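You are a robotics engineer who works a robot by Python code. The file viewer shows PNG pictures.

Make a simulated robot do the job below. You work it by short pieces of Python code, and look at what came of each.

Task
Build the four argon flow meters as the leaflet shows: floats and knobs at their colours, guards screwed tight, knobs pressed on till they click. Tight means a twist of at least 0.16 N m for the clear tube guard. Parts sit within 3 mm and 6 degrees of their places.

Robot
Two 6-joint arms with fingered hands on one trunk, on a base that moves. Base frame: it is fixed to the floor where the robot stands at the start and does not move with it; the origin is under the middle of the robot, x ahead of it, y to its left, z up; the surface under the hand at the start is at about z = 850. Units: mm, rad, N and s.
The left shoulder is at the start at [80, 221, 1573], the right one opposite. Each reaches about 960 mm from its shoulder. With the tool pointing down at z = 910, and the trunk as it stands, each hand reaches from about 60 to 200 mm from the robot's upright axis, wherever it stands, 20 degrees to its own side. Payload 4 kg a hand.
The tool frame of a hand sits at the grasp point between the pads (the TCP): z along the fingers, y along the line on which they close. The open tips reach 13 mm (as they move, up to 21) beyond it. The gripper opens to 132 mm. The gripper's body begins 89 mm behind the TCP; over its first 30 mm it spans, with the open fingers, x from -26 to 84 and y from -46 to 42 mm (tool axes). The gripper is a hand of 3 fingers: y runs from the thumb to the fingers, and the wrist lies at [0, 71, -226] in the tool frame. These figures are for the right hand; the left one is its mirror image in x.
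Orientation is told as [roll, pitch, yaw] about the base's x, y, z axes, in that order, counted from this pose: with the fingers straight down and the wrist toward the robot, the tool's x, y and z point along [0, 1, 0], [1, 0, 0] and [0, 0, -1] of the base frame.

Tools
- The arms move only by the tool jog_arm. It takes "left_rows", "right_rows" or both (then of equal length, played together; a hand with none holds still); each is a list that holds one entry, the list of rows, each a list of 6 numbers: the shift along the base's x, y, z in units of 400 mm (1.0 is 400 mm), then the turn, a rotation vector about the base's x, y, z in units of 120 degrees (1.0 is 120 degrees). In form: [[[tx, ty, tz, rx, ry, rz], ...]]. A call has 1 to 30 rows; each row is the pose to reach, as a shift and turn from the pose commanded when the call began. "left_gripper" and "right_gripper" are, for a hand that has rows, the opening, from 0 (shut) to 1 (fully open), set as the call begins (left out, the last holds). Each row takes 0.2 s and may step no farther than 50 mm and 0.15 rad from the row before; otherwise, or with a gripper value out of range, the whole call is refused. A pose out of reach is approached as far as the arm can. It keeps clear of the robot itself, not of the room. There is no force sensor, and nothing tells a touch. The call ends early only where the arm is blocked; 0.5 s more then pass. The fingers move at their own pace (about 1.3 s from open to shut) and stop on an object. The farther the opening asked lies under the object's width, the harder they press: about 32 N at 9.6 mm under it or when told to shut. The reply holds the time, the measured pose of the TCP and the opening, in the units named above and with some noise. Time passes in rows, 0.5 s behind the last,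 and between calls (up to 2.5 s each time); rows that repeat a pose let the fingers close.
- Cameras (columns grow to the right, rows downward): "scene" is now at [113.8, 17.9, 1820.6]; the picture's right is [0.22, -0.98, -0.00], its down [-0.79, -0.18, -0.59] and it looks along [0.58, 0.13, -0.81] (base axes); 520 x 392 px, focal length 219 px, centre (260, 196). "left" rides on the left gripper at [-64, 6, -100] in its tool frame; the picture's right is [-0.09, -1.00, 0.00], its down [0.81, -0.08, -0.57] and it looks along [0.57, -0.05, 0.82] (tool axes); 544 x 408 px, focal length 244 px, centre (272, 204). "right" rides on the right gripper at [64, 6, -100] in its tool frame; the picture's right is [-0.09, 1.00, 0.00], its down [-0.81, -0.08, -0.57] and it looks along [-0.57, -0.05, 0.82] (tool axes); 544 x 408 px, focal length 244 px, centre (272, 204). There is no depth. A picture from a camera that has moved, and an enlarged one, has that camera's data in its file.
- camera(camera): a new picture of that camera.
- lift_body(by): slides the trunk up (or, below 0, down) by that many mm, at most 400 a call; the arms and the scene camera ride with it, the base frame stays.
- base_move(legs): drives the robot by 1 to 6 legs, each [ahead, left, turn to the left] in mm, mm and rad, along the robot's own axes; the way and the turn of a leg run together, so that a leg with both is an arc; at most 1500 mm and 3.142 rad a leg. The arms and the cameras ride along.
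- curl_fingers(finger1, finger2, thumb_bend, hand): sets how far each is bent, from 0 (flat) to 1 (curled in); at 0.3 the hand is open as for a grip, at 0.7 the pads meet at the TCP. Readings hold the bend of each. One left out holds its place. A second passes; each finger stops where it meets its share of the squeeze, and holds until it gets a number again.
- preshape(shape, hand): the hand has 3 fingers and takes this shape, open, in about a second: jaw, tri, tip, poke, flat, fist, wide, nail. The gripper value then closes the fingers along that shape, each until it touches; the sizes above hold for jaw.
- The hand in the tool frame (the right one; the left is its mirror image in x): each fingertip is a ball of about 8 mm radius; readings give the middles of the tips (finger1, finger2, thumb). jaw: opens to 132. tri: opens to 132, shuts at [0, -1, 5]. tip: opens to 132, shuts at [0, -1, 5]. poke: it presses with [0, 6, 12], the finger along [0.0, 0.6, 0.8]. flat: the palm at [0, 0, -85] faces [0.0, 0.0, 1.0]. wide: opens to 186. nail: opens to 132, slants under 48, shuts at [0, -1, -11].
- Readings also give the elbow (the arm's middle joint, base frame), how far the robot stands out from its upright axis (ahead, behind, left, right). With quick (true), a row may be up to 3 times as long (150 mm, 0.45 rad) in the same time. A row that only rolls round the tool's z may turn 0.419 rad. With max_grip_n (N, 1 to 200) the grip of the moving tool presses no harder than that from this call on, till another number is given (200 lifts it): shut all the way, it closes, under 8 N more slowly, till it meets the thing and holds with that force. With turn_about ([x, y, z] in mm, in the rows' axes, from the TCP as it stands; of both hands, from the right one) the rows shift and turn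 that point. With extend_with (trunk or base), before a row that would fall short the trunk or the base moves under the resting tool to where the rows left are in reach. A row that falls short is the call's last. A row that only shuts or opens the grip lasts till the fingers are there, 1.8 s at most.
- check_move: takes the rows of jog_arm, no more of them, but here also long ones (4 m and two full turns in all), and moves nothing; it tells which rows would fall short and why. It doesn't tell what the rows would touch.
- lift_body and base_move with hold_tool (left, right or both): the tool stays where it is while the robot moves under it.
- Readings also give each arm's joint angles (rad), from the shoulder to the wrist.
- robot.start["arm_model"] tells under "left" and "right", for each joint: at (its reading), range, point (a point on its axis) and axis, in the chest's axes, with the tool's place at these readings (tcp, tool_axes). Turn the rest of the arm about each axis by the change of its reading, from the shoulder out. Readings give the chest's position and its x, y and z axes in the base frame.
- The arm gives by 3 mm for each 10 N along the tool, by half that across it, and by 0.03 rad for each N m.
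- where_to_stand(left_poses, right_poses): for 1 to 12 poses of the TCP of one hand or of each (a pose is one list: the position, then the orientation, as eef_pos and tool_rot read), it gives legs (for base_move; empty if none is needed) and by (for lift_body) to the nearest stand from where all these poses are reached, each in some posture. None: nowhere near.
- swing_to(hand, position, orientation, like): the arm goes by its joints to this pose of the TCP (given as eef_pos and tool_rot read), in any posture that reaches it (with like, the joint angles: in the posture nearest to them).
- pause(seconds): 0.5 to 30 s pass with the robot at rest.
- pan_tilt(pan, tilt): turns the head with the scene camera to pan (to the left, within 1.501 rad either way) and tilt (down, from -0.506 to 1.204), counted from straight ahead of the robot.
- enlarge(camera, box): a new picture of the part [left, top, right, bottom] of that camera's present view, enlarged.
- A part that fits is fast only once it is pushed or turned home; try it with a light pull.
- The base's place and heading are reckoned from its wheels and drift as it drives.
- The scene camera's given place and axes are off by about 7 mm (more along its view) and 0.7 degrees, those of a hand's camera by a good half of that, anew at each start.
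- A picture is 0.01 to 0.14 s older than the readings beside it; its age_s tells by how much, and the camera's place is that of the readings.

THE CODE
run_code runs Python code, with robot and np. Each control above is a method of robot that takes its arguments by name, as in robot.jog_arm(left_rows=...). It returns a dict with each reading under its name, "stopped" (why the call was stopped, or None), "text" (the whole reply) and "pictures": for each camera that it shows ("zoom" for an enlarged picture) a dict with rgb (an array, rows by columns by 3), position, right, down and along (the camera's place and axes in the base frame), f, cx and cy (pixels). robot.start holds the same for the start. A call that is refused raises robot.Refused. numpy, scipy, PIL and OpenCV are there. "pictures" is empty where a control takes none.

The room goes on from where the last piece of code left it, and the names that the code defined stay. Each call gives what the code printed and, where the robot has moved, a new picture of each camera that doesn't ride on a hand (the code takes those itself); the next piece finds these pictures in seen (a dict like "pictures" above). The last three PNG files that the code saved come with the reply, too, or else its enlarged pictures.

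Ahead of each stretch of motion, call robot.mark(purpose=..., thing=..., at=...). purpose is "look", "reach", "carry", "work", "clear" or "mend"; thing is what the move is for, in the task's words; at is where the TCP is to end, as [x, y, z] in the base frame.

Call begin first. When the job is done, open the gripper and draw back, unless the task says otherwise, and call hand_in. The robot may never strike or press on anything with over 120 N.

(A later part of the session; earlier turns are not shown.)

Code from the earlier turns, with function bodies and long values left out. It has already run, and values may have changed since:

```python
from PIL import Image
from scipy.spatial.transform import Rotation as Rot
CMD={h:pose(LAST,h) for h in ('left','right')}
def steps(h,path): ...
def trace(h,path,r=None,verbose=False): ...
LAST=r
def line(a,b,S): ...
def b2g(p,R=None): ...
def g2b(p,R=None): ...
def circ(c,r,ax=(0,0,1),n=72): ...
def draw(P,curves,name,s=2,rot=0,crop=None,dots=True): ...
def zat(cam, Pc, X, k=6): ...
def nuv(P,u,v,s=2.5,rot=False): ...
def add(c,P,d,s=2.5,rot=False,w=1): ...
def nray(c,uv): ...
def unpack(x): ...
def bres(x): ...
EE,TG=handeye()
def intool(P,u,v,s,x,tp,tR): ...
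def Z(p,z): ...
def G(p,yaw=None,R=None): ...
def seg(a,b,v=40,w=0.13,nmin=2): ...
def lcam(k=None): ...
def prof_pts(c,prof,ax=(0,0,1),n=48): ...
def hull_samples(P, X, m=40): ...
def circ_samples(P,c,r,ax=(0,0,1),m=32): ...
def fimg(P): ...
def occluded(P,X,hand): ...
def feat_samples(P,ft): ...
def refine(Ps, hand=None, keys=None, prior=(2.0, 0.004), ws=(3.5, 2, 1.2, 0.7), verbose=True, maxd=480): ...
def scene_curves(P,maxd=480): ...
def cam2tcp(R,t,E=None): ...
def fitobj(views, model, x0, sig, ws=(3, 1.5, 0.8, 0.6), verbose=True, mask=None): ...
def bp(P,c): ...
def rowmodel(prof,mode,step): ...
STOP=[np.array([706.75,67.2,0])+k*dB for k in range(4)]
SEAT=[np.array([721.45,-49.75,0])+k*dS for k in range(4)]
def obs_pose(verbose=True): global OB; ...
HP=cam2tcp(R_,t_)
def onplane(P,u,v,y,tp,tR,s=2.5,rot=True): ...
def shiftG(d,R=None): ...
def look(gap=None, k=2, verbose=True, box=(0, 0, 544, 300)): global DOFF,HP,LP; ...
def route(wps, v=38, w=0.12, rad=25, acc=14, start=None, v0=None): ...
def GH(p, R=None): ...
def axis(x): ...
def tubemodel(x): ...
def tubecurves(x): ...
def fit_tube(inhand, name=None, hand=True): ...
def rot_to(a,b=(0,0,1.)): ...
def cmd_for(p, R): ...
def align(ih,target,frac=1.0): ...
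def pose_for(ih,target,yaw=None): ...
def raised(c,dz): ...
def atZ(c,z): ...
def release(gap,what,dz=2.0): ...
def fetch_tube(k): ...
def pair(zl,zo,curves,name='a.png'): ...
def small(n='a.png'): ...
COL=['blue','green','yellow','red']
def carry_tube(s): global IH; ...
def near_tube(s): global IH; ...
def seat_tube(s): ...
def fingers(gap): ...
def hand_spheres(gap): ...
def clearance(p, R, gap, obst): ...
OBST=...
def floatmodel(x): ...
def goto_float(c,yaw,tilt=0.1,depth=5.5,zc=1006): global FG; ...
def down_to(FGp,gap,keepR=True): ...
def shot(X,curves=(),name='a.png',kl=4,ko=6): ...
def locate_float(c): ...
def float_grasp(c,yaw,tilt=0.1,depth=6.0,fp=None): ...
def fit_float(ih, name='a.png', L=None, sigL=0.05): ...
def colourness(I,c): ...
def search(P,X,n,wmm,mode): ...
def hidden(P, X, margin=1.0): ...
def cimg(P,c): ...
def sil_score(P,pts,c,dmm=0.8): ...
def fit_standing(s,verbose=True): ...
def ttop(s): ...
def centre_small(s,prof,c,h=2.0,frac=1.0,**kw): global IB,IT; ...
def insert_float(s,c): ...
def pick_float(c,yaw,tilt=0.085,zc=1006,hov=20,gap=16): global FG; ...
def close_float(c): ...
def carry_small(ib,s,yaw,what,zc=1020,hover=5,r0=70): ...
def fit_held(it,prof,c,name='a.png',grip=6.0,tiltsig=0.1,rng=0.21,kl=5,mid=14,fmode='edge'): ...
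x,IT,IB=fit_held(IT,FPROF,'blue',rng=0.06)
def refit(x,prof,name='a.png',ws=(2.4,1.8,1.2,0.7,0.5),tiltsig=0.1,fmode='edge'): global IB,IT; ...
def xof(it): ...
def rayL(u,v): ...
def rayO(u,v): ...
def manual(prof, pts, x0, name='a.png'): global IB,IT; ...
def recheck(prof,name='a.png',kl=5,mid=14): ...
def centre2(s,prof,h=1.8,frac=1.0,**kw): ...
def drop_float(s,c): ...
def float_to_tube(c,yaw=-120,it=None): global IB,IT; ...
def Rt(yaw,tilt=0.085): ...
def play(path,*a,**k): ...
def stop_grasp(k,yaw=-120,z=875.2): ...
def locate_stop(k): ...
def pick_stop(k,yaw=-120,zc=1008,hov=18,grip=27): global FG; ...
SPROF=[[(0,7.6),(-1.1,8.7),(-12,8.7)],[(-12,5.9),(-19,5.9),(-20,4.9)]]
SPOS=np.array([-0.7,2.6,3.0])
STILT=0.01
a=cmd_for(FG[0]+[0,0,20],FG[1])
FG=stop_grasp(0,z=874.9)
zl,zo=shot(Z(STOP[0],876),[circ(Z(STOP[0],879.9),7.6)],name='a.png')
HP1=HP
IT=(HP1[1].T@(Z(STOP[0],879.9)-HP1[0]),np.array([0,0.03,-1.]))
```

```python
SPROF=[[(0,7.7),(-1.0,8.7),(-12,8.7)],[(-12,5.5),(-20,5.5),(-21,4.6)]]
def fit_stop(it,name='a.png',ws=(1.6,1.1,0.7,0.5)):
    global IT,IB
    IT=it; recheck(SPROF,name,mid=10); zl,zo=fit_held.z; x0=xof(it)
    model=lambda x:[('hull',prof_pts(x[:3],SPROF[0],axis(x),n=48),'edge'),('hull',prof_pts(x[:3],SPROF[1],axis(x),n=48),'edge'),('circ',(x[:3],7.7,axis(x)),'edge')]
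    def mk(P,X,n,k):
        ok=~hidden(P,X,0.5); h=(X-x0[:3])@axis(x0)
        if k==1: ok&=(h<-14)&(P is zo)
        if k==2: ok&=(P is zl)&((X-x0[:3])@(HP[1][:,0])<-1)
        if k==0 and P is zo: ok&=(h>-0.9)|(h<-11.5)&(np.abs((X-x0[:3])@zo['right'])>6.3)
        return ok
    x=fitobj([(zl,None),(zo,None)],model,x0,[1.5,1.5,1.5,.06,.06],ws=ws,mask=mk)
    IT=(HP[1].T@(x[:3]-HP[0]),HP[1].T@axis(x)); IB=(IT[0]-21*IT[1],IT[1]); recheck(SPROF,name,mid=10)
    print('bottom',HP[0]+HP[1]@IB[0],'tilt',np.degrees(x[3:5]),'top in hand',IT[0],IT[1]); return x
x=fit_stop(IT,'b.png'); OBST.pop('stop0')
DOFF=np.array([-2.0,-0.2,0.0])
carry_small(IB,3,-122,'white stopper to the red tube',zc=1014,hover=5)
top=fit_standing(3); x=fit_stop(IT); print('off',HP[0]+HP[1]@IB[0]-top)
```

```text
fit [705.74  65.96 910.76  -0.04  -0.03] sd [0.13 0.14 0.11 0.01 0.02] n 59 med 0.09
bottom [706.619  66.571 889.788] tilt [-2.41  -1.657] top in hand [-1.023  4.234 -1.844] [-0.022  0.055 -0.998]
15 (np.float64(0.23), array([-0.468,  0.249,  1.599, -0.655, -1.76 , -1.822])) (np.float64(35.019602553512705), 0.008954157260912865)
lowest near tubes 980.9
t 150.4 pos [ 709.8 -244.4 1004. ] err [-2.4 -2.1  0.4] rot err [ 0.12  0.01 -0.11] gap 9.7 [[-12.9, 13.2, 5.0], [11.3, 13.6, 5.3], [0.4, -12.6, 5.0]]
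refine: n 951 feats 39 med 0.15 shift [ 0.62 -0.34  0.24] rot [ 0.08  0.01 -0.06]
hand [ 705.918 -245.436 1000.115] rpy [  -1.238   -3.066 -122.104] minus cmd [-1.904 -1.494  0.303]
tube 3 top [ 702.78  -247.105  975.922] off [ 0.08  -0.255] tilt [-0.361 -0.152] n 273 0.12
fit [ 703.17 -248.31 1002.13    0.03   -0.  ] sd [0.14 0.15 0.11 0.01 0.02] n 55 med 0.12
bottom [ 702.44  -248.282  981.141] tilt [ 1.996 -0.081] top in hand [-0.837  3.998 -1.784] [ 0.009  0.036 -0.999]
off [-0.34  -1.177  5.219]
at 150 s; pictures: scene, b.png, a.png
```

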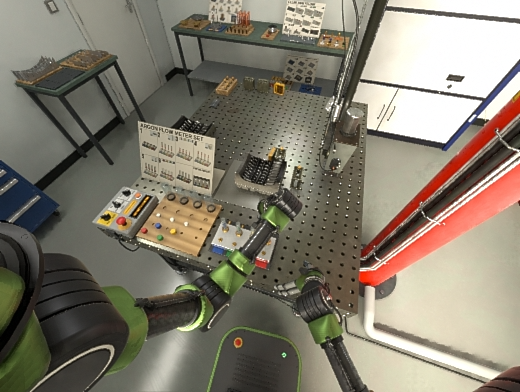

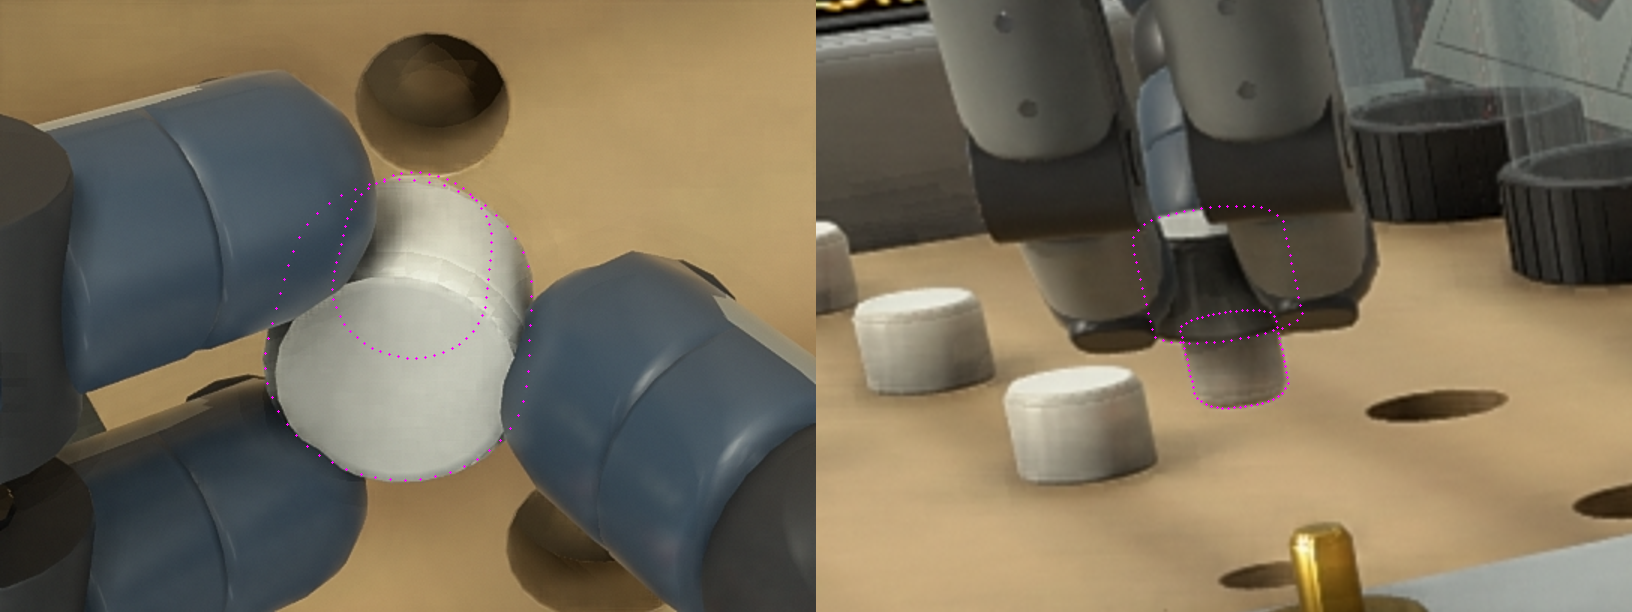

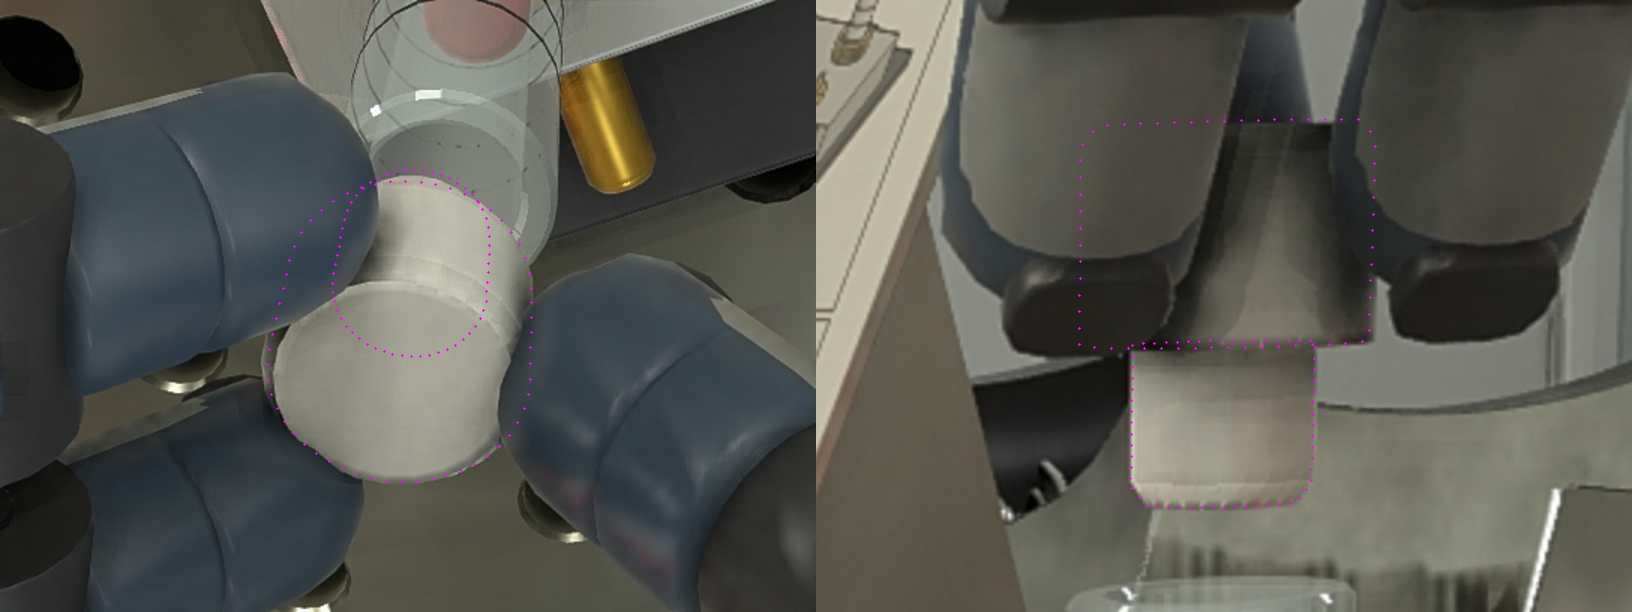

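```python
def seat_stop(s,frac=0.7):
    top=ttop(s).copy(); h0=(HP[0]+HP[1]@IB[0]-top)[2]
    hs=([(h0+1.5)/2] if h0>3.5 else [])+[1.2,-1.5,-5,-8,-10.2]
    path=[align(IB,top+[0,0,h],frac) for h in hs]
    robot.mark(purpose='work',thing='push the white stopper into the %s tube'%COL[s],at=path[-1][0].tolist())
    play(path); look(); obs_pose(False); t=fit_standing(s)
    x=fit_stop(IT,'b.png'); gap=(x[:3]-axis(x)*12-t); print('head over rim',gap); return gap
gap=seat_stop(3)
```

```text
t 151.9 pos [ 710.5 -242.3  991. ] err [-1.6 -1.2  2.7] rot err [-0.05  0.06 -0.17] gap 9.7 [[-12.9, 13.2, 5.0], [11.3, 13.6, 5.3], [0.4, -12.6, 5.0]]
refine: n 880 feats 36 med 0.15 shift [ 0.35 -1.05  1.  ] rot [ 0.1   0.03 -0.06]
hand [ 705.956 -244.488  985.778] rpy [  -0.119   -2.419 -122.116] minus cmd [-1.741 -1.741  1.308]
tube 3 top [ 702.89  -247.119  975.88 ] off [ 0.19  -0.269] tilt [-0.332 -0.164] n 253 0.12
fit [ 703.16 -247.46  987.98    0.01   -0.  ] sd [0.14 0.14 0.11 0.01 0.01] n 61 med 0.12
bottom [ 703.007 -247.38   966.978] tilt [ 0.413 -0.231] top in hand [-0.792  4.098 -2.027] [ 0.006  0.042 -0.999]
head over rim [ 0.182 -0.297  0.097]
at 152 s; pictures: scene, b.png
```

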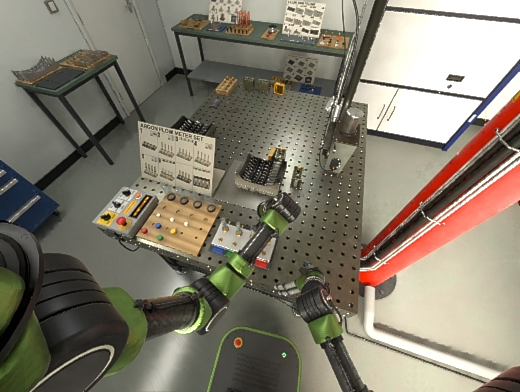

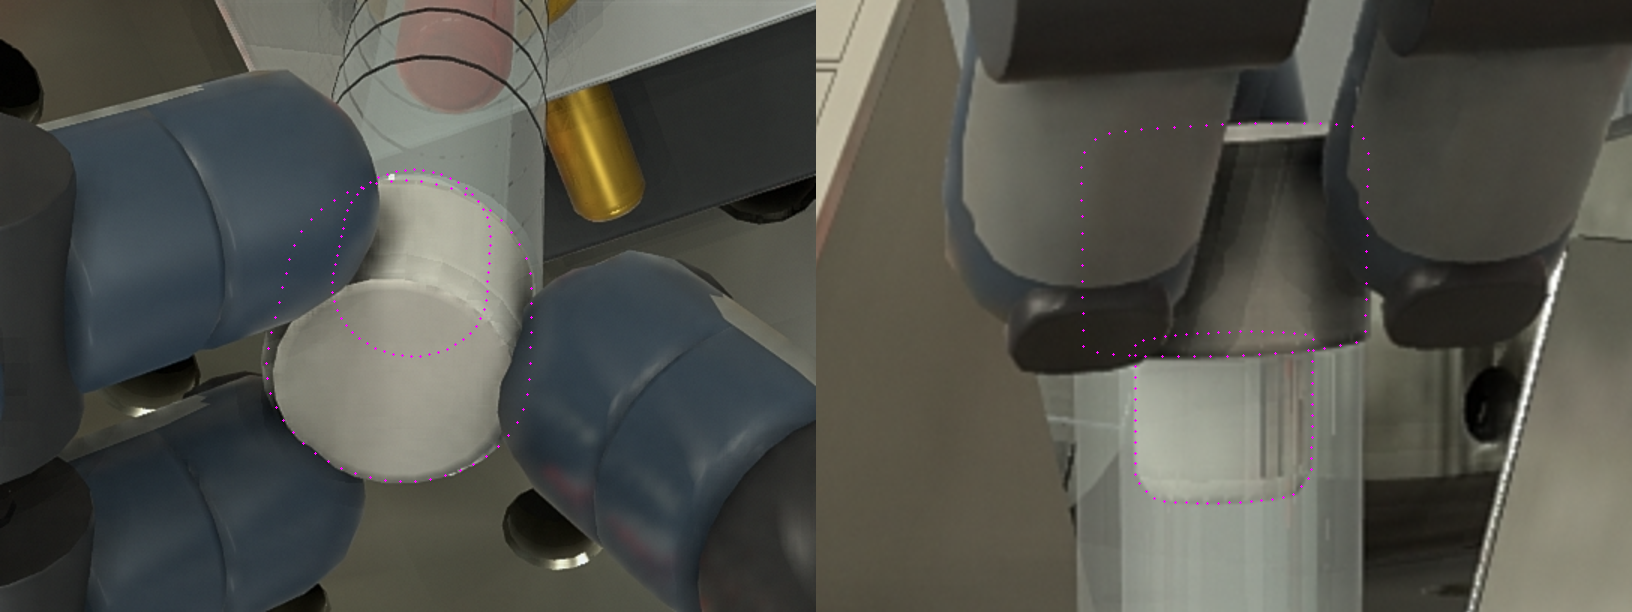

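```python
def stop_grasp(k,yaw=-120,z=874.2):
    return pose_for((SPOS,np.array([0,STILT,-1.0])/np.hypot(1,STILT)),Z(STOP[k],z),np.radians(yaw))
def grab_stop(k,yaw=-120):
    global HP1
    release(25,'white stopper on its tube',dz=1.0)
    et=pick_stop(k,yaw,zc=1010,grip=None)
    if abs(et[0])<1.0 and abs(et[1])<1.5 and HP[0][2]<878.6:
        robot.mark(purpose='reach',thing='white stopper (close on it)',at=CMD['left'][0].tolist())
        play([CMD['left']],grip=0,force=6); look(); HP1=HP; shot(Z(STOP[k],876),[circ(Z(STOP[k],879.9),7.6)],name='a.png'); return True
    return False
def carry_small(ib,s,yaw,what,zc=1020,hover=5,r0=70,pre=(1.2,3,5.5,9.5)):
    h=GH(*pose_for(ib,ttop(s)+[0,0,hover],np.radians(yaw)))
    p0=[raised(CMD['left'],d) for d in pre]; a=raised(CMD['left'],32)
    path=p0+route([a,(atZ(CMD['left'],zc)[0],Rot.from_matrix([a[1],h[1]]).mean([0.7,0.3]).as_matrix()),atZ(h,zc),h],rad=[10,r0,10],v0=9,acc=12,start=p0[-1]); print(len(path),trace('left',path),steps('left',path))
    robot.mark(purpose='carry',thing=what,at=raised(h,-14)[0].tolist())
    W=np.array([b2g(p+R@ib[0]) for p,R in path]); W=np.concatenate([np.linspace(a,b,8) for a,b in zip(W,W[1:])])
    near=np.min([np.hypot(*(W[:,:2]-SEAT[k][:2]).T) for k in range(4)],0)<40
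    print('lowest near tubes',W[near,2].min().round(1)); assert W[near,2].min()>ttop(s)[2]+hover-2.5
    play(path); look(); obs_pose(False)
def stop_to_tube(k,s):
    it=(np.array([-0.7,4.0,-1.8]),np.array([0,0.035,-1.])); ib=(it[0]-21*it[1],it[1]); OBST.pop('stop%d'%k,None)
    carry_small(ib,s,-120,'white stopper to the %s tube'%COL[s],zc=1014,hover=5)
    assert LAST['left_finger_gap']>6
    top=fit_standing(s); x=fit_stop(it,'b.png',ws=(2.2,1.6,1.1,0.7,0.5)); off=HP[0]+HP[1]@IB[0]-top; print('off',off); return off
DOFF=np.array([-2.3,-0.3,0.0])
if grab_stop(1):
    DOFF=np.array([-1.7,-0.6,0.0]); off=stop_to_tube(1,2)
```

```text
16 (np.float64(0.25), array([ 0.384,  0.197,  1.356, -0.475, -1.035, -2.338]))
t 156.4 pos [717.4 146.2 898.4] err [-3.6  1.3 -0.6] rot err [-0.07  0.11 -0.01] gap 24.3 [[-12.4, 20.4, 5.2], [11.7, 20.2, 5.3], [-0.2, -21.5, 4.1]]
refine: n 264 feats 10 med 0.12 shift [0.22 1.01 0.09] rot [ 0.06  0.07 -0.05]
hand [713.985 143.381 894.435] rpy [  -0.131   -0.606 -120.041] minus cmd [-3.986  0.204 -0.739]
fit [713.84 141.12   0.12] sd [0.12 0.11 0.07] n 34 med 0.09
stopper off [0.094 0.171]
hover error [-1.78   0.332 -0.739]
t 157.7 pos [722.6 143.8 883.7] err [-0.2 -0.7  2. ] rot err [-0.02  0.08 -0.01] gap 24.3 [[-12.4, 20.4, 5.2], [11.7, 20.2, 5.3], [-0.2, -21.5, 4.1]]
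refine: n 174 feats 7 med 0.1 shift [0.47 0.47 0.3 ] rot [-0.   -0.01 -0.1 ]
hand [717.702 142.721 878.988] rpy [   0.058   -0.589 -120.1  ] minus cmd [-2.05  -0.124  1.074]
grasp error [ 1.936 -0.328  1.814] tool [ 1.841 -0.669 -1.819]
at 158 s; pictures: scene, a.png
```

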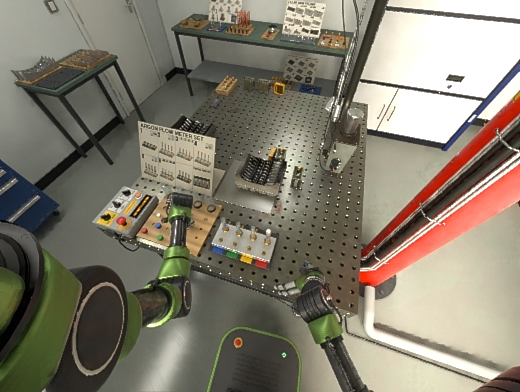

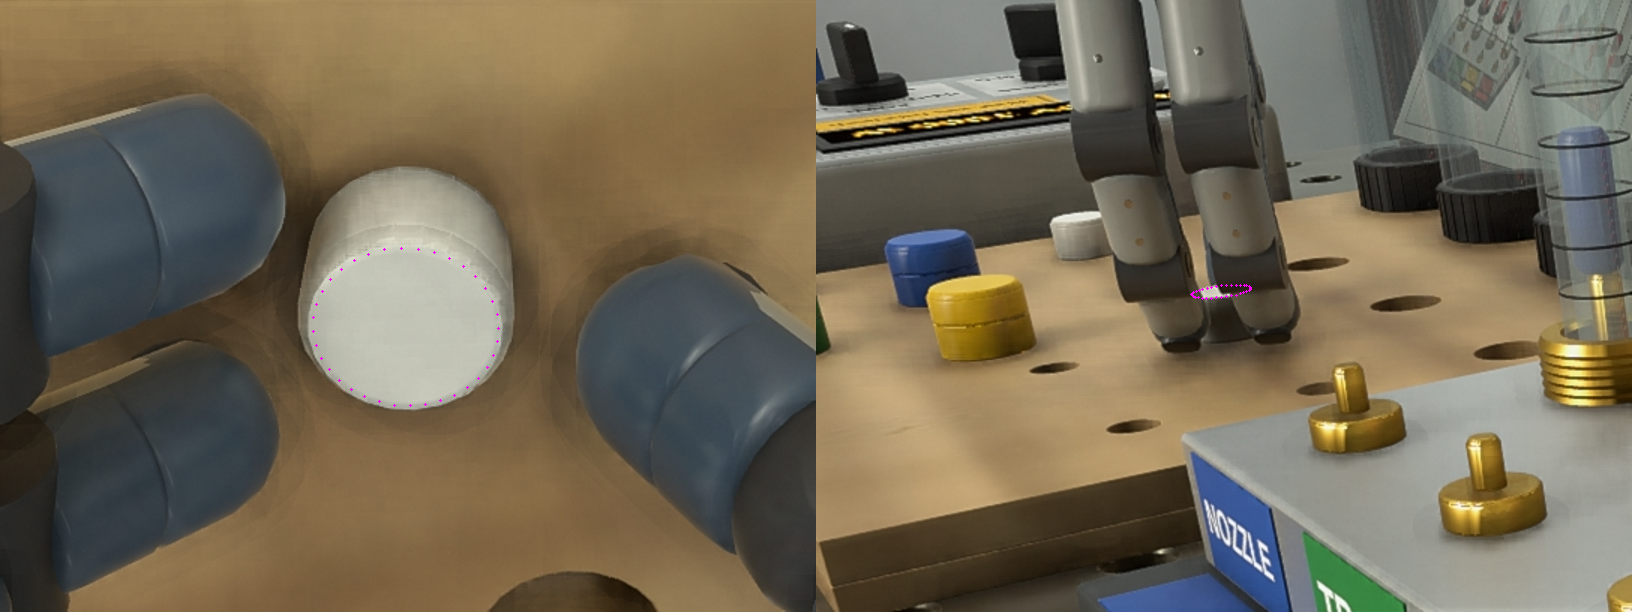

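```python
DMEAN=np.array([-2.0,-0.3,0.0])
def cmd_for(p,R,keep=0.45):
    # step from the present command; only part of the present deviation from the mean offset is expected to last
    Q=Rot.from_rotvec([0,0,TG[3]]).as_matrix(); dR=Q.T@(R@HP[1].T)@Q
    dev=(HP[0]-b2g(look.cmd))-DMEAN
    return (look.cmd+Q.T@(p-HP[0]+(1-keep)*dev),dR@look.R)
_look=look
def look(*a,**k):
    r=_look(*a,**k); look.cmd=CMD['left'][0].copy(); look.R=CMD['left'][1].copy(); return r
look.cmd=CMD['left'][0].copy(); look.R=CMD['left'][1].copy()
def nudge_close(k,dz=-1.0):
    global HP1
    e=HP[0]-FG[0]; play([shiftG([-e[0],-e[1],dz])]); look(); et=HP[1].T@(HP[0]-FG[0]); print(et)
    if abs(et[0])<1.1 and abs(et[1])<1.5 and HP[0][2]<878.7:
        robot.mark(purpose='reach',thing='white stopper (close on it)',at=CMD['left'][0].tolist())
        play([CMD['left']],grip=0,force=6); look(); HP1=HP; shot(Z(STOP[k],876),[circ(Z(STOP[k],879.9),7.6)],name='a.png'); return True
if nudge_close(1):
    DOFF=np.array([-1.7,-0.6,0.0]); off=stop_to_tube(1,2)
```

```text
t 158.3 pos [720.1 144.2 882.3] err [-0.7 -0.7  1.6] rot err [ 0.09 -0.18 -0.07] gap 24.9 [[-12.4, 20.4, 5.2], [11.7, 20.2, 5.3], [-0.2, -21.5, 4.1]]
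refine: n 181 feats 7 med 0.11 shift [1.02 0.45 0.16] rot [ 0.03 -0.07 -0.12]
hand [716.051 143.097 878.189] rpy [   0.087   -0.419 -120.149] minus cmd [-1.764 -0.075  1.276]
[ 0.224 -0.178 -1.016]
t 159.2 pos [719.6 144.7 882.4] err [-1.2 -0.2  1.7] rot err [ 0.15 -0.09 -0.01] gap 9.8 [[-12.4, 12.6, 5.8], [12.1, 12.3, 5.6], [-0.1, -16.0, 3.6]]
refine: n 160 feats 6 med 0.12 shift [0.75 0.66 0.08] rot [ 0.1  -0.07 -0.1 ]
hand [715.534 143.726 878.153] rpy [   0.028   -0.337 -120.112] minus cmd [-2.281  0.553  1.24 ]
19 (np.float64(0.29), array([-0.34 ,  0.184,  1.683, -0.656, -1.699, -1.895])) (np.float64(36.01019941135957), 0.0030646684677553505)
lowest near tubes 980.9
t 163.5 pos [ 716.1 -176.1 1005.1] err [-0.5 -0.2  1.3] rot err [ 0.11  0.2  -0.08] gap 9.7 [[-12.7, 10.7, 5.3], [11.8, 11.1, 5.2], [-0.1, -13.7, 2.7]]
refine: n 838 feats 34 med 0.15 shift [ 0.92 -0.48  0.6 ] rot [ 0.12  0.09 -0.01]
hand [ 710.529 -178.62  1000.371] rpy [  -0.235   -1.921 -120.018] minus cmd [-1.926 -1.01   0.438]
tube 2 top [ 708.231 -181.267  975.87 ] off [-0.719 -0.117] tilt [-0.352 -0.182] n 266 0.12
fit [ 709.18 -180.51 1002.34   -0.     -0.02] sd [0.14 0.15 0.08 0.01 0.01] n 49 med 0.05
bottom [ 709.27  -180.103  981.343] tilt [-0.251 -1.108] top in hand [-0.233  2.376 -1.889] [ 0.002  0.052 -0.999]
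off [1.039 1.164 5.473]
at 164 s; pictures: scene, a.png, b.png
```

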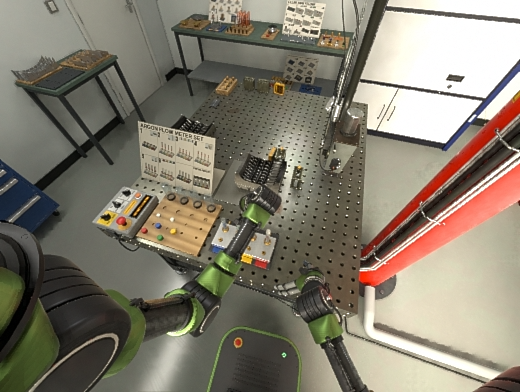

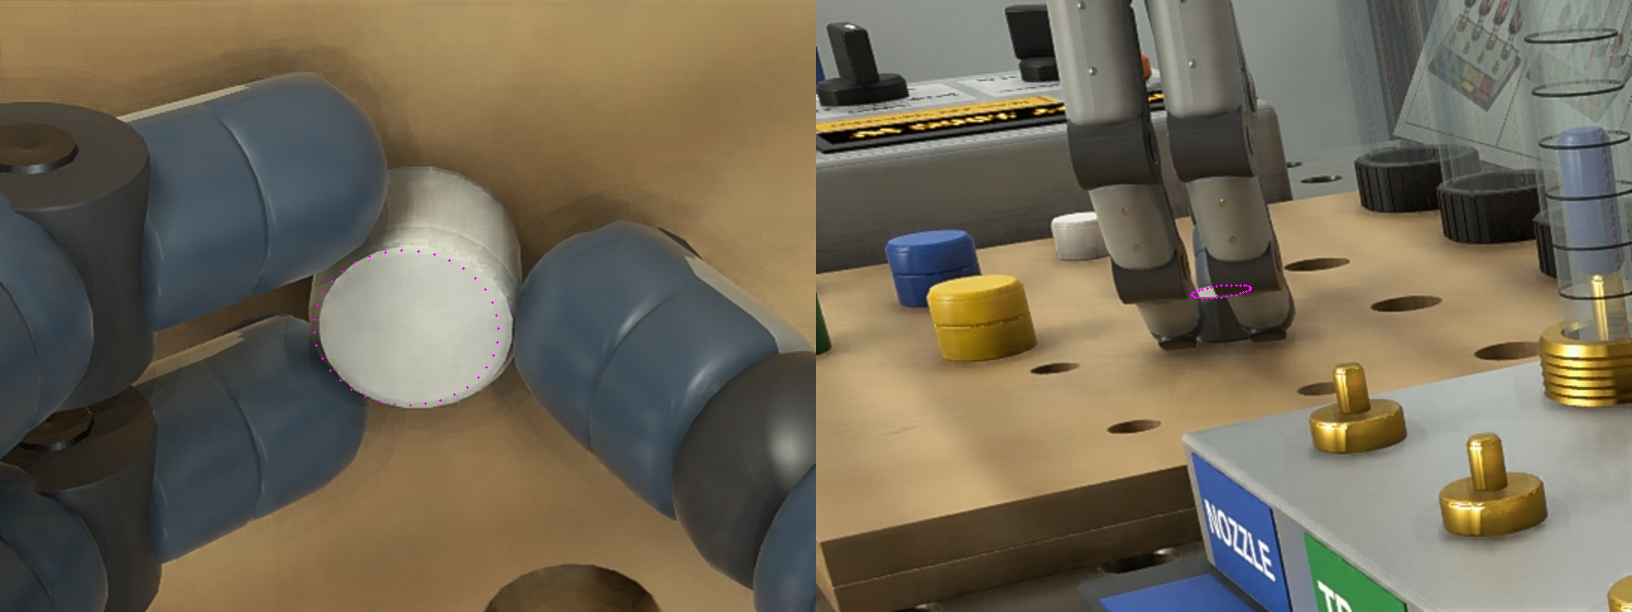

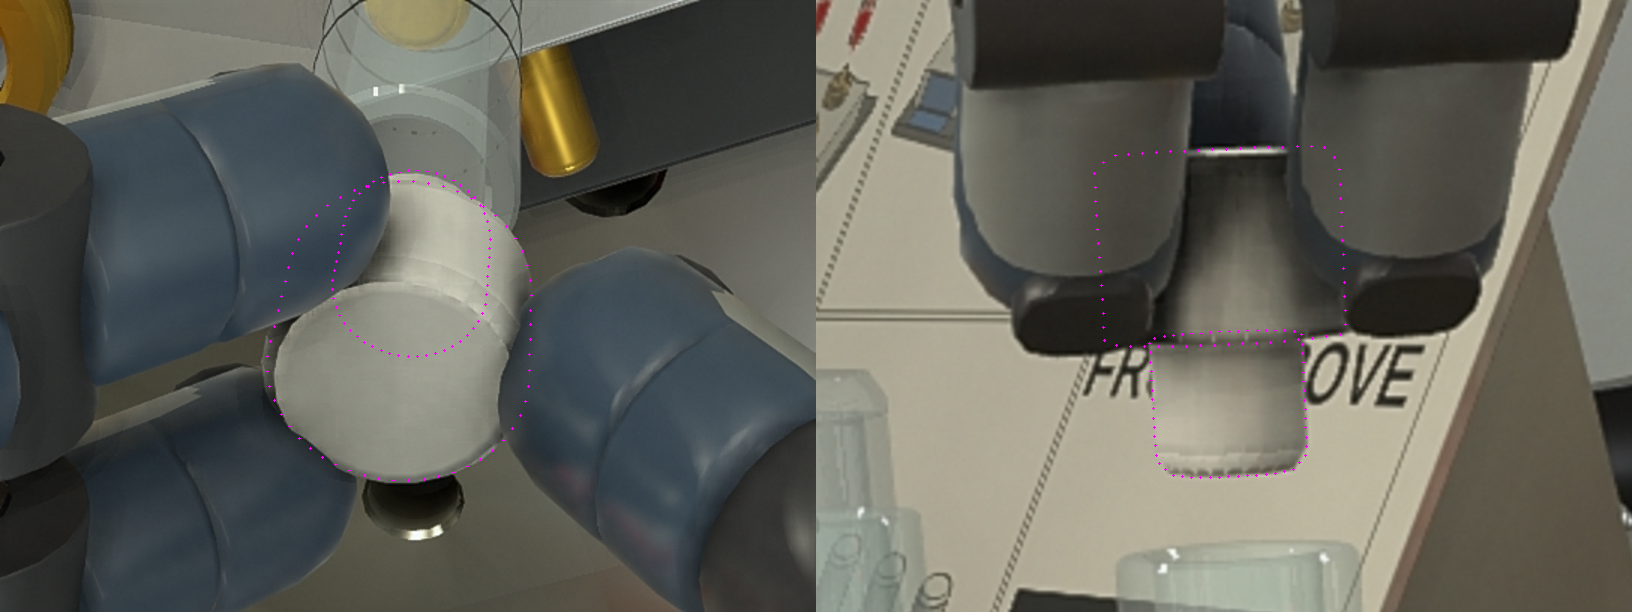

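```python
gap=seat_stop(2); Image.open('b.png').save('c.png')
assert gap[2]<0.6 and np.hypot(*gap[:2])<1.2
def stop_grasp(k,yaw=-120,z=874.4):
    return pose_for((SPOS,np.array([0,STILT,-1.0])/np.hypot(1,STILT)),Z(STOP[k],z),np.radians(yaw))
DOFF=np.array([-2.4,-0.1,0.0]); DMEAN=DOFF.copy()
ok=grab_stop(2) or nudge_close(2,dz=min(0,878.0-HP[0][2]))
if ok:
    DOFF=np.array([-1.6,0.0,0.0]); DMEAN=DOFF.copy(); off=stop_to_tube(2,1)
```

```text
t 165.1 pos [ 715.2 -178.2  991.3] err [-0.5 -1.   3. ] rot err [-0.13 -0.25  0.13] gap 10.0 [[-12.7, 10.7, 5.3], [11.8, 11.1, 5.2], [-0.1, -13.7, 2.7]]
refine: n 811 feats 33 med 0.14 shift [0.47 0.15 0.62] rot [ 0.03 -0.06 -0.03]
hand [ 710.37  -179.839  985.575] rpy [   0.397   -2.681 -120.019] minus cmd [-1.145 -0.931  1.1  ]
tube 2 top [ 708.334 -181.555  975.856] off [-0.616 -0.405] tilt [-0.272 -0.312] n 266 0.12
fit [ 709.05 -181.77  987.85   -0.01   -0.01] sd [0.13 0.13 0.1  0.01 0.01] n 57 med 0.06
bottom [ 709.274 -181.623  966.851] tilt [-0.608 -0.393] top in hand [-0.163  2.433 -2.164] [ 0.001  0.058 -0.998]
head over rim [ 0.845 -0.129 -0.005]
16 (np.float64(0.3), array([ 0.52 ,  0.315,  1.192, -0.412, -0.936, -2.462]))
t 169.8 pos [727.7 218.3 898.8] err [-0.1 -0.1 -0.4] rot err [-0.19  0.24 -0.19] gap 25.1 [[-11.7, 20.3, 5.0], [12.4, 20.4, 5.5], [-0.1, -22.0, 3.7]]
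refine: n 260 feats 9 med 0.12 shift [ 1.01  0.65 -0.89] rot [-0.    0.14 -0.19]
hand [723.243 217.082 893.939] rpy [  -0.225   -0.796 -120.28 ] minus cmd [-1.828  0.354 -1.435]
fit [720.9  214.96   0.11] sd [0.12 0.12 0.07] n 33 med 0.11
stopper off [0.149 0.257]
hover error [ 0.423  0.197 -1.435]
t 171.0 pos [726.8 219.2 882.9] err [-0.9  0.7  1.1] rot err [-0.14  0.21 -0.19] gap 25.2 [[-11.7, 20.3, 5.0], [12.4, 20.4, 5.5], [0.1, -21.1, 4.7]]
refine: n 211 feats 7 med 0.11 shift [ 1.19  1.12 -0.29] rot [-0.06  0.09 -0.25]
hand [723.272 217.639 878.029] rpy [  -0.083   -0.742 -120.323] minus cmd [-1.691  0.859  0.01 ]
grasp error [0.452 0.754 0.655] tool [ 0.008 -0.87  -0.667]
t 171.9 pos [725.7 219.5 883.8] err [-2.  1.  2.] rot err [ 0.09  0.15 -0.24] gap 4.7 [[-12.2, 12.2, 5.4], [12.4, 11.8, 6.6], [-0.1, -14.1, 4.9]]
refine: n 184 feats 6 med 0.1 shift [0.66 1.55 0.41] rot [ 0.07  0.05 -0.2 ]
hand [722.85  218.206 879.051] rpy [  -0.116   -0.514 -120.31 ] minus cmd [-2.113  1.426  1.031]
19 (np.float64(0.37), array([-0.193,  0.155,  1.72 , -0.623, -1.621, -2.012])) (np.float64(36.673044270265784), 0.0028590013628708387)
lowest near tubes 980.8
t 176.2 pos [ 721.4 -112.6 1004.5] err [-1.6 -1.4  0.8] rot err [ 0.13 -0.01 -0.24] gap 8.0 [[-11.5, 10.9, 5.4], [12.5, 12.2, 6.4], [0.3, -13.5, 3.6]]
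refine: n 680 feats 27 med 0.16 shift [ 0.83 -0.58 -0.03] rot [ 0.15  0.06 -0.1 ]
hand [ 717.884 -114.15   999.656] rpy [  -0.15    -1.826 -120.211] minus cmd [-1.165 -1.242 -0.21 ]
tube 1 top [ 714.978 -116.014  975.781] off [-0.222 -0.564] tilt [-0.273  0.036] n 257 0.13
fit [ 716.38 -116.36 1001.49   -0.01   -0.01] sd [0.15 0.14 0.11 0.01 0.01] n 57 med 0.09
bottom [ 716.558 -116.155  980.491] tilt [-0.49  -0.557] top in hand [-0.194  2.724 -1.747] [-0.005  0.045 -0.999]
off [ 1.58  -0.142  4.71 ]
at 176 s; pictures: scene, c.png, a.png, b.png
```

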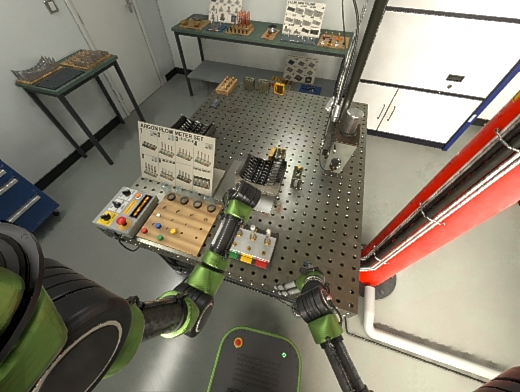

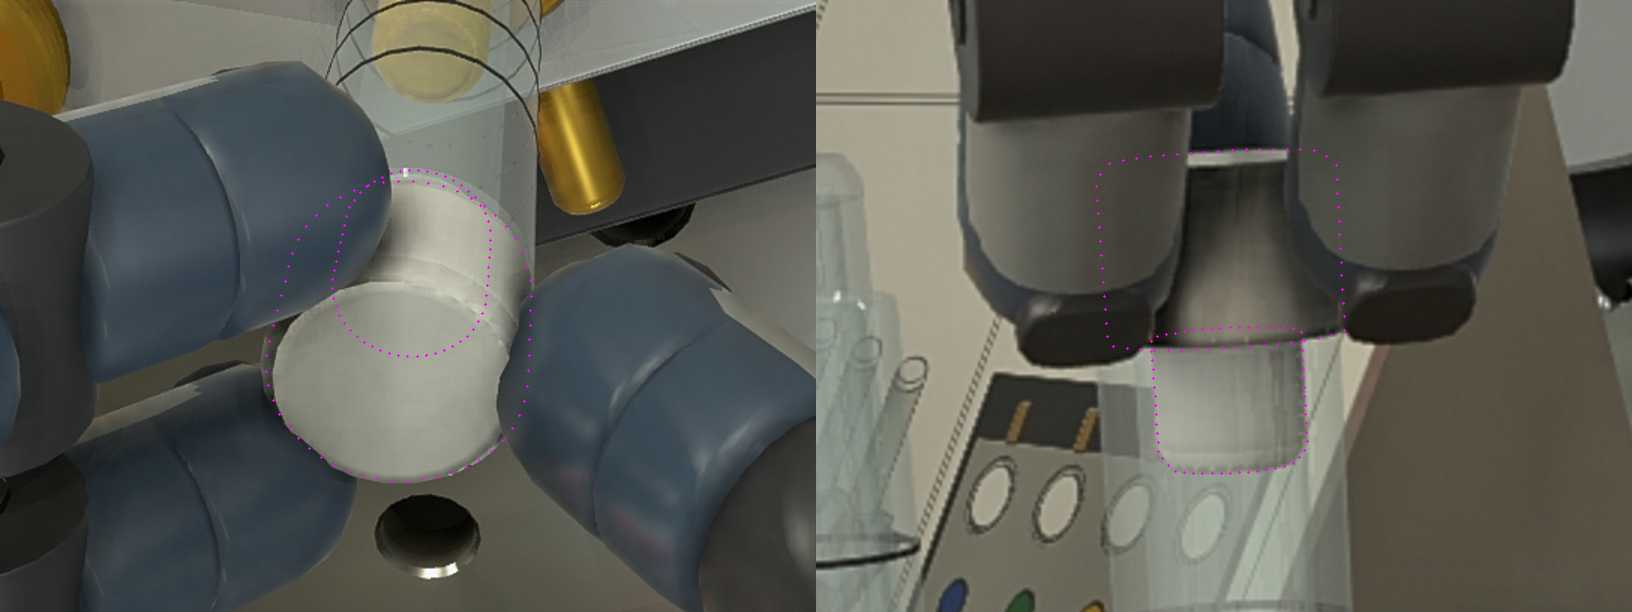

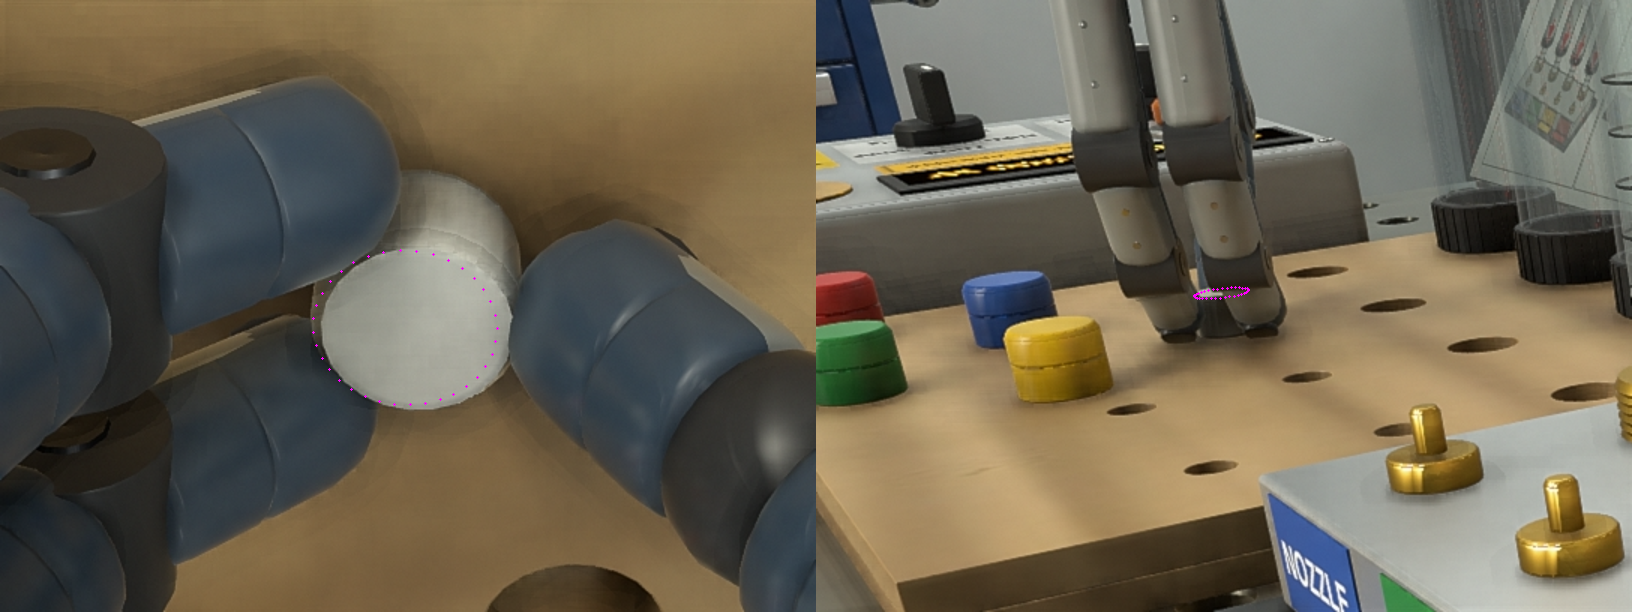

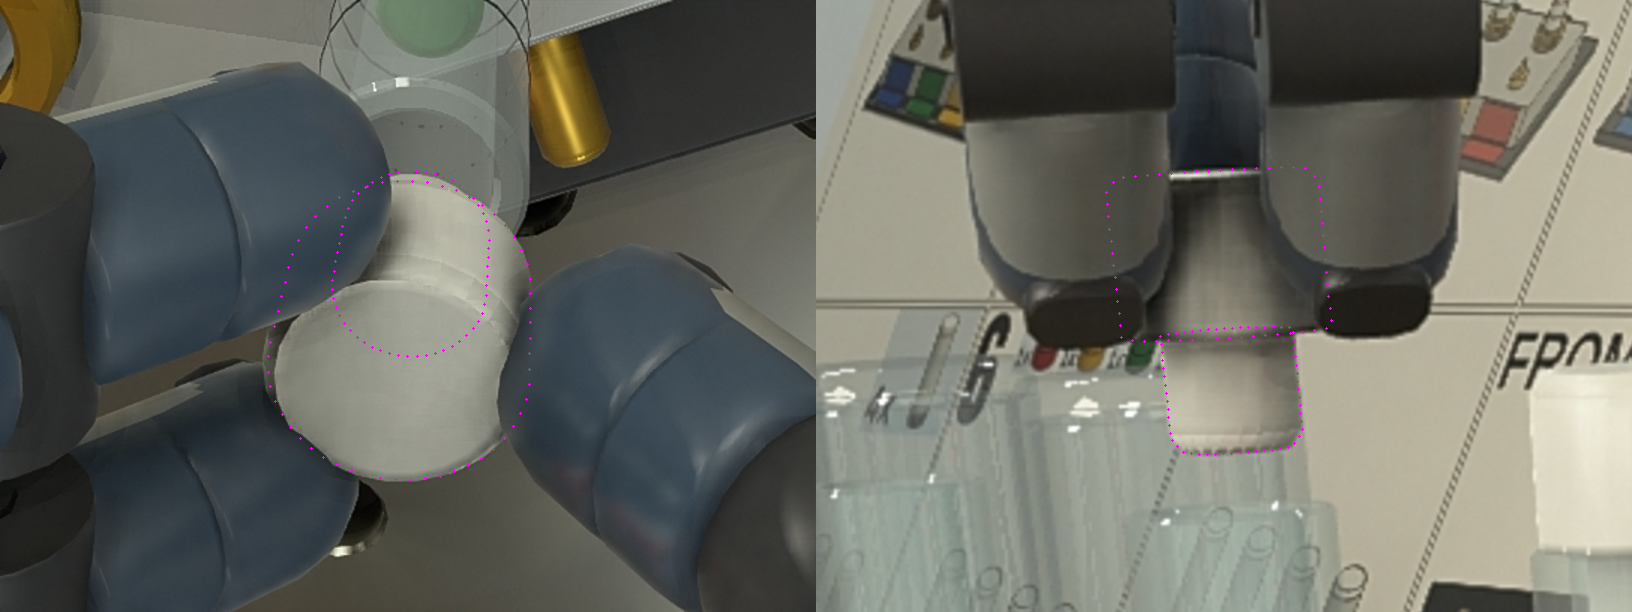

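```python
gap=seat_stop(1); Image.open('b.png').save('c.png')
assert gap[2]<0.6 and np.hypot(*gap[:2])<1.2
DOFF=np.array([-2.4,0.3,-0.3]); DMEAN=DOFF.copy()
ok=grab_stop(3,-118) or nudge_close(3,dz=min(0,878.0-HP[0][2]))
if ok:
    DOFF=np.array([-1.7,-0.6,0.0]); DMEAN=DOFF.copy(); off=stop_to_tube(3,0)
```

```text
t 177.7 pos [ 720.5 -112.9  990.3] err [-1.3 -1.3  1.7] rot err [-0.05  0.04 -0.13] gap 6.4 [[-11.5, 10.9, 5.4], [12.4, 10.6, 4.8], [-0.2, -14.1, 5.3]]
refine: n 667 feats 27 med 0.15 shift [0.81 0.28 0.91] rot [ 0.03  0.09 -0.13]
hand [ 716.044 -114.343  986.483] rpy [  -0.173   -2.536 -120.193] minus cmd [-1.78  -1.024  1.664]
tube 1 top [ 714.555 -116.579  975.811] off [-0.645 -1.129] tilt [-0.545 -0.32 ] n 238 0.11
fit [ 714.64 -116.36  988.2     0.      0.02] sd [0.14 0.14 0.1  0.01 0.01] n 55 med 0.09
bottom [ 714.641 -116.86   967.208] tilt [0.004 1.37 ] top in hand [-0.203  2.519 -1.608] [-0.015  0.024 -1.   ]
head over rim [ 0.087 -0.065  0.394]
17 (np.float64(0.37), array([ 0.627,  0.471,  0.952, -0.393, -0.83 , -2.505]))
t 182.6 pos [731.9 293.4 897.9] err [-2.6  1.5 -1.6] rot err [-0.1   0.05  0.17] gap 23.6 [[-12.0, 21.0, 5.4], [12.0, 20.7, 5.8], [-0.1, -22.7, 4.6]]
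refine: n 178 feats 7 med 0.12 shift [ 0.04  0.83 -0.62] rot [0.02 0.13 0.06]
hand [729.347 291.178 894.56 ] rpy [  -0.123   -0.633 -117.836] minus cmd [-2.656  1.034 -1.114]
fit [727.87 288.63   0.07] sd [0.13 0.13 0.07] n 30 med 0.1
stopper off [0.122 0.184]
hover error [-0.378  0.55  -0.814]
t 183.7 pos [733.6 292.1 883. ] err [-1.1  0.4  1.1] rot err [-0.    0.    0.22] gap 23.8 [[-12.0, 21.0, 5.4], [12.0, 20.7, 5.8], [-0.1, -22.7, 4.6]]
refine: n 112 feats 5 med 0.08 shift [1.21 0.57 0.19] rot [-0.05  0.01  0.05]
hand [730.155 291.201 878.308] rpy [   0.007   -0.611 -117.863] minus cmd [-2.085  1.204  0.268]
grasp error [0.43  0.574 0.934] tool [ 0.112 -0.698 -0.942]
t 184.9 pos [734.2 291.5 883. ] err [-0.5 -0.2  1.1] rot err [-0.    0.    0.17] gap 8.2 [[-12.2, 12.8, 5.8], [12.1, 10.1, 5.2], [0.2, -14.0, 3.8]]
refine: n 96 feats 4 med 0.08 shift [1.03 0.18 0.13] rot [-0.01 -0.    0.01]
hand [730.526 290.358 878.094] rpy [   0.008   -0.593 -117.894] minus cmd [-1.714  0.361  0.054]
19 (np.float64(0.37), array([-0.038,  0.151,  1.729, -0.578, -1.541, -2.136])) (np.float64(37.178707509949284), 0.004768613079157165)
lowest near tubes 980.8
t 189.4 pos [ 726.5  -44.8 1004.2] err [-2.4 -0.7  0.5] rot err [-0.04  0.16 -0.07] gap 8.7 [[-12.2, 12.1, 5.6], [12.1, 10.1, 5.2], [0.2, -14.0, 3.8]]
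refine: n 575 feats 24 med 0.16 shift [ 0.73 -0.01  0.4 ] rot [-0.04  0.12  0.03]
hand [ 723.093  -46.629 1000.158] rpy [  -0.166   -2.143 -120.037] minus cmd [-2.105 -0.831  0.291]
tube 0 top [721.043 -49.48  975.779] off [-0.407  0.27 ] tilt [-0.155  0.03 ] n 246 0.14
fit [ 720.35  -48.39 1002.19   -0.     -0.  ] sd [0.14 0.13 0.11 0.01 0.01] n 58 med 0.11
bottom [720.419 -48.302 981.186] tilt [-0.196 -0.25 ] top in hand [-1.499  2.975 -1.913] [-0.004  0.043 -0.999]
off [-0.623  1.178  5.407]
at 189 s; pictures: scene, c.png, a.png, b.png
```

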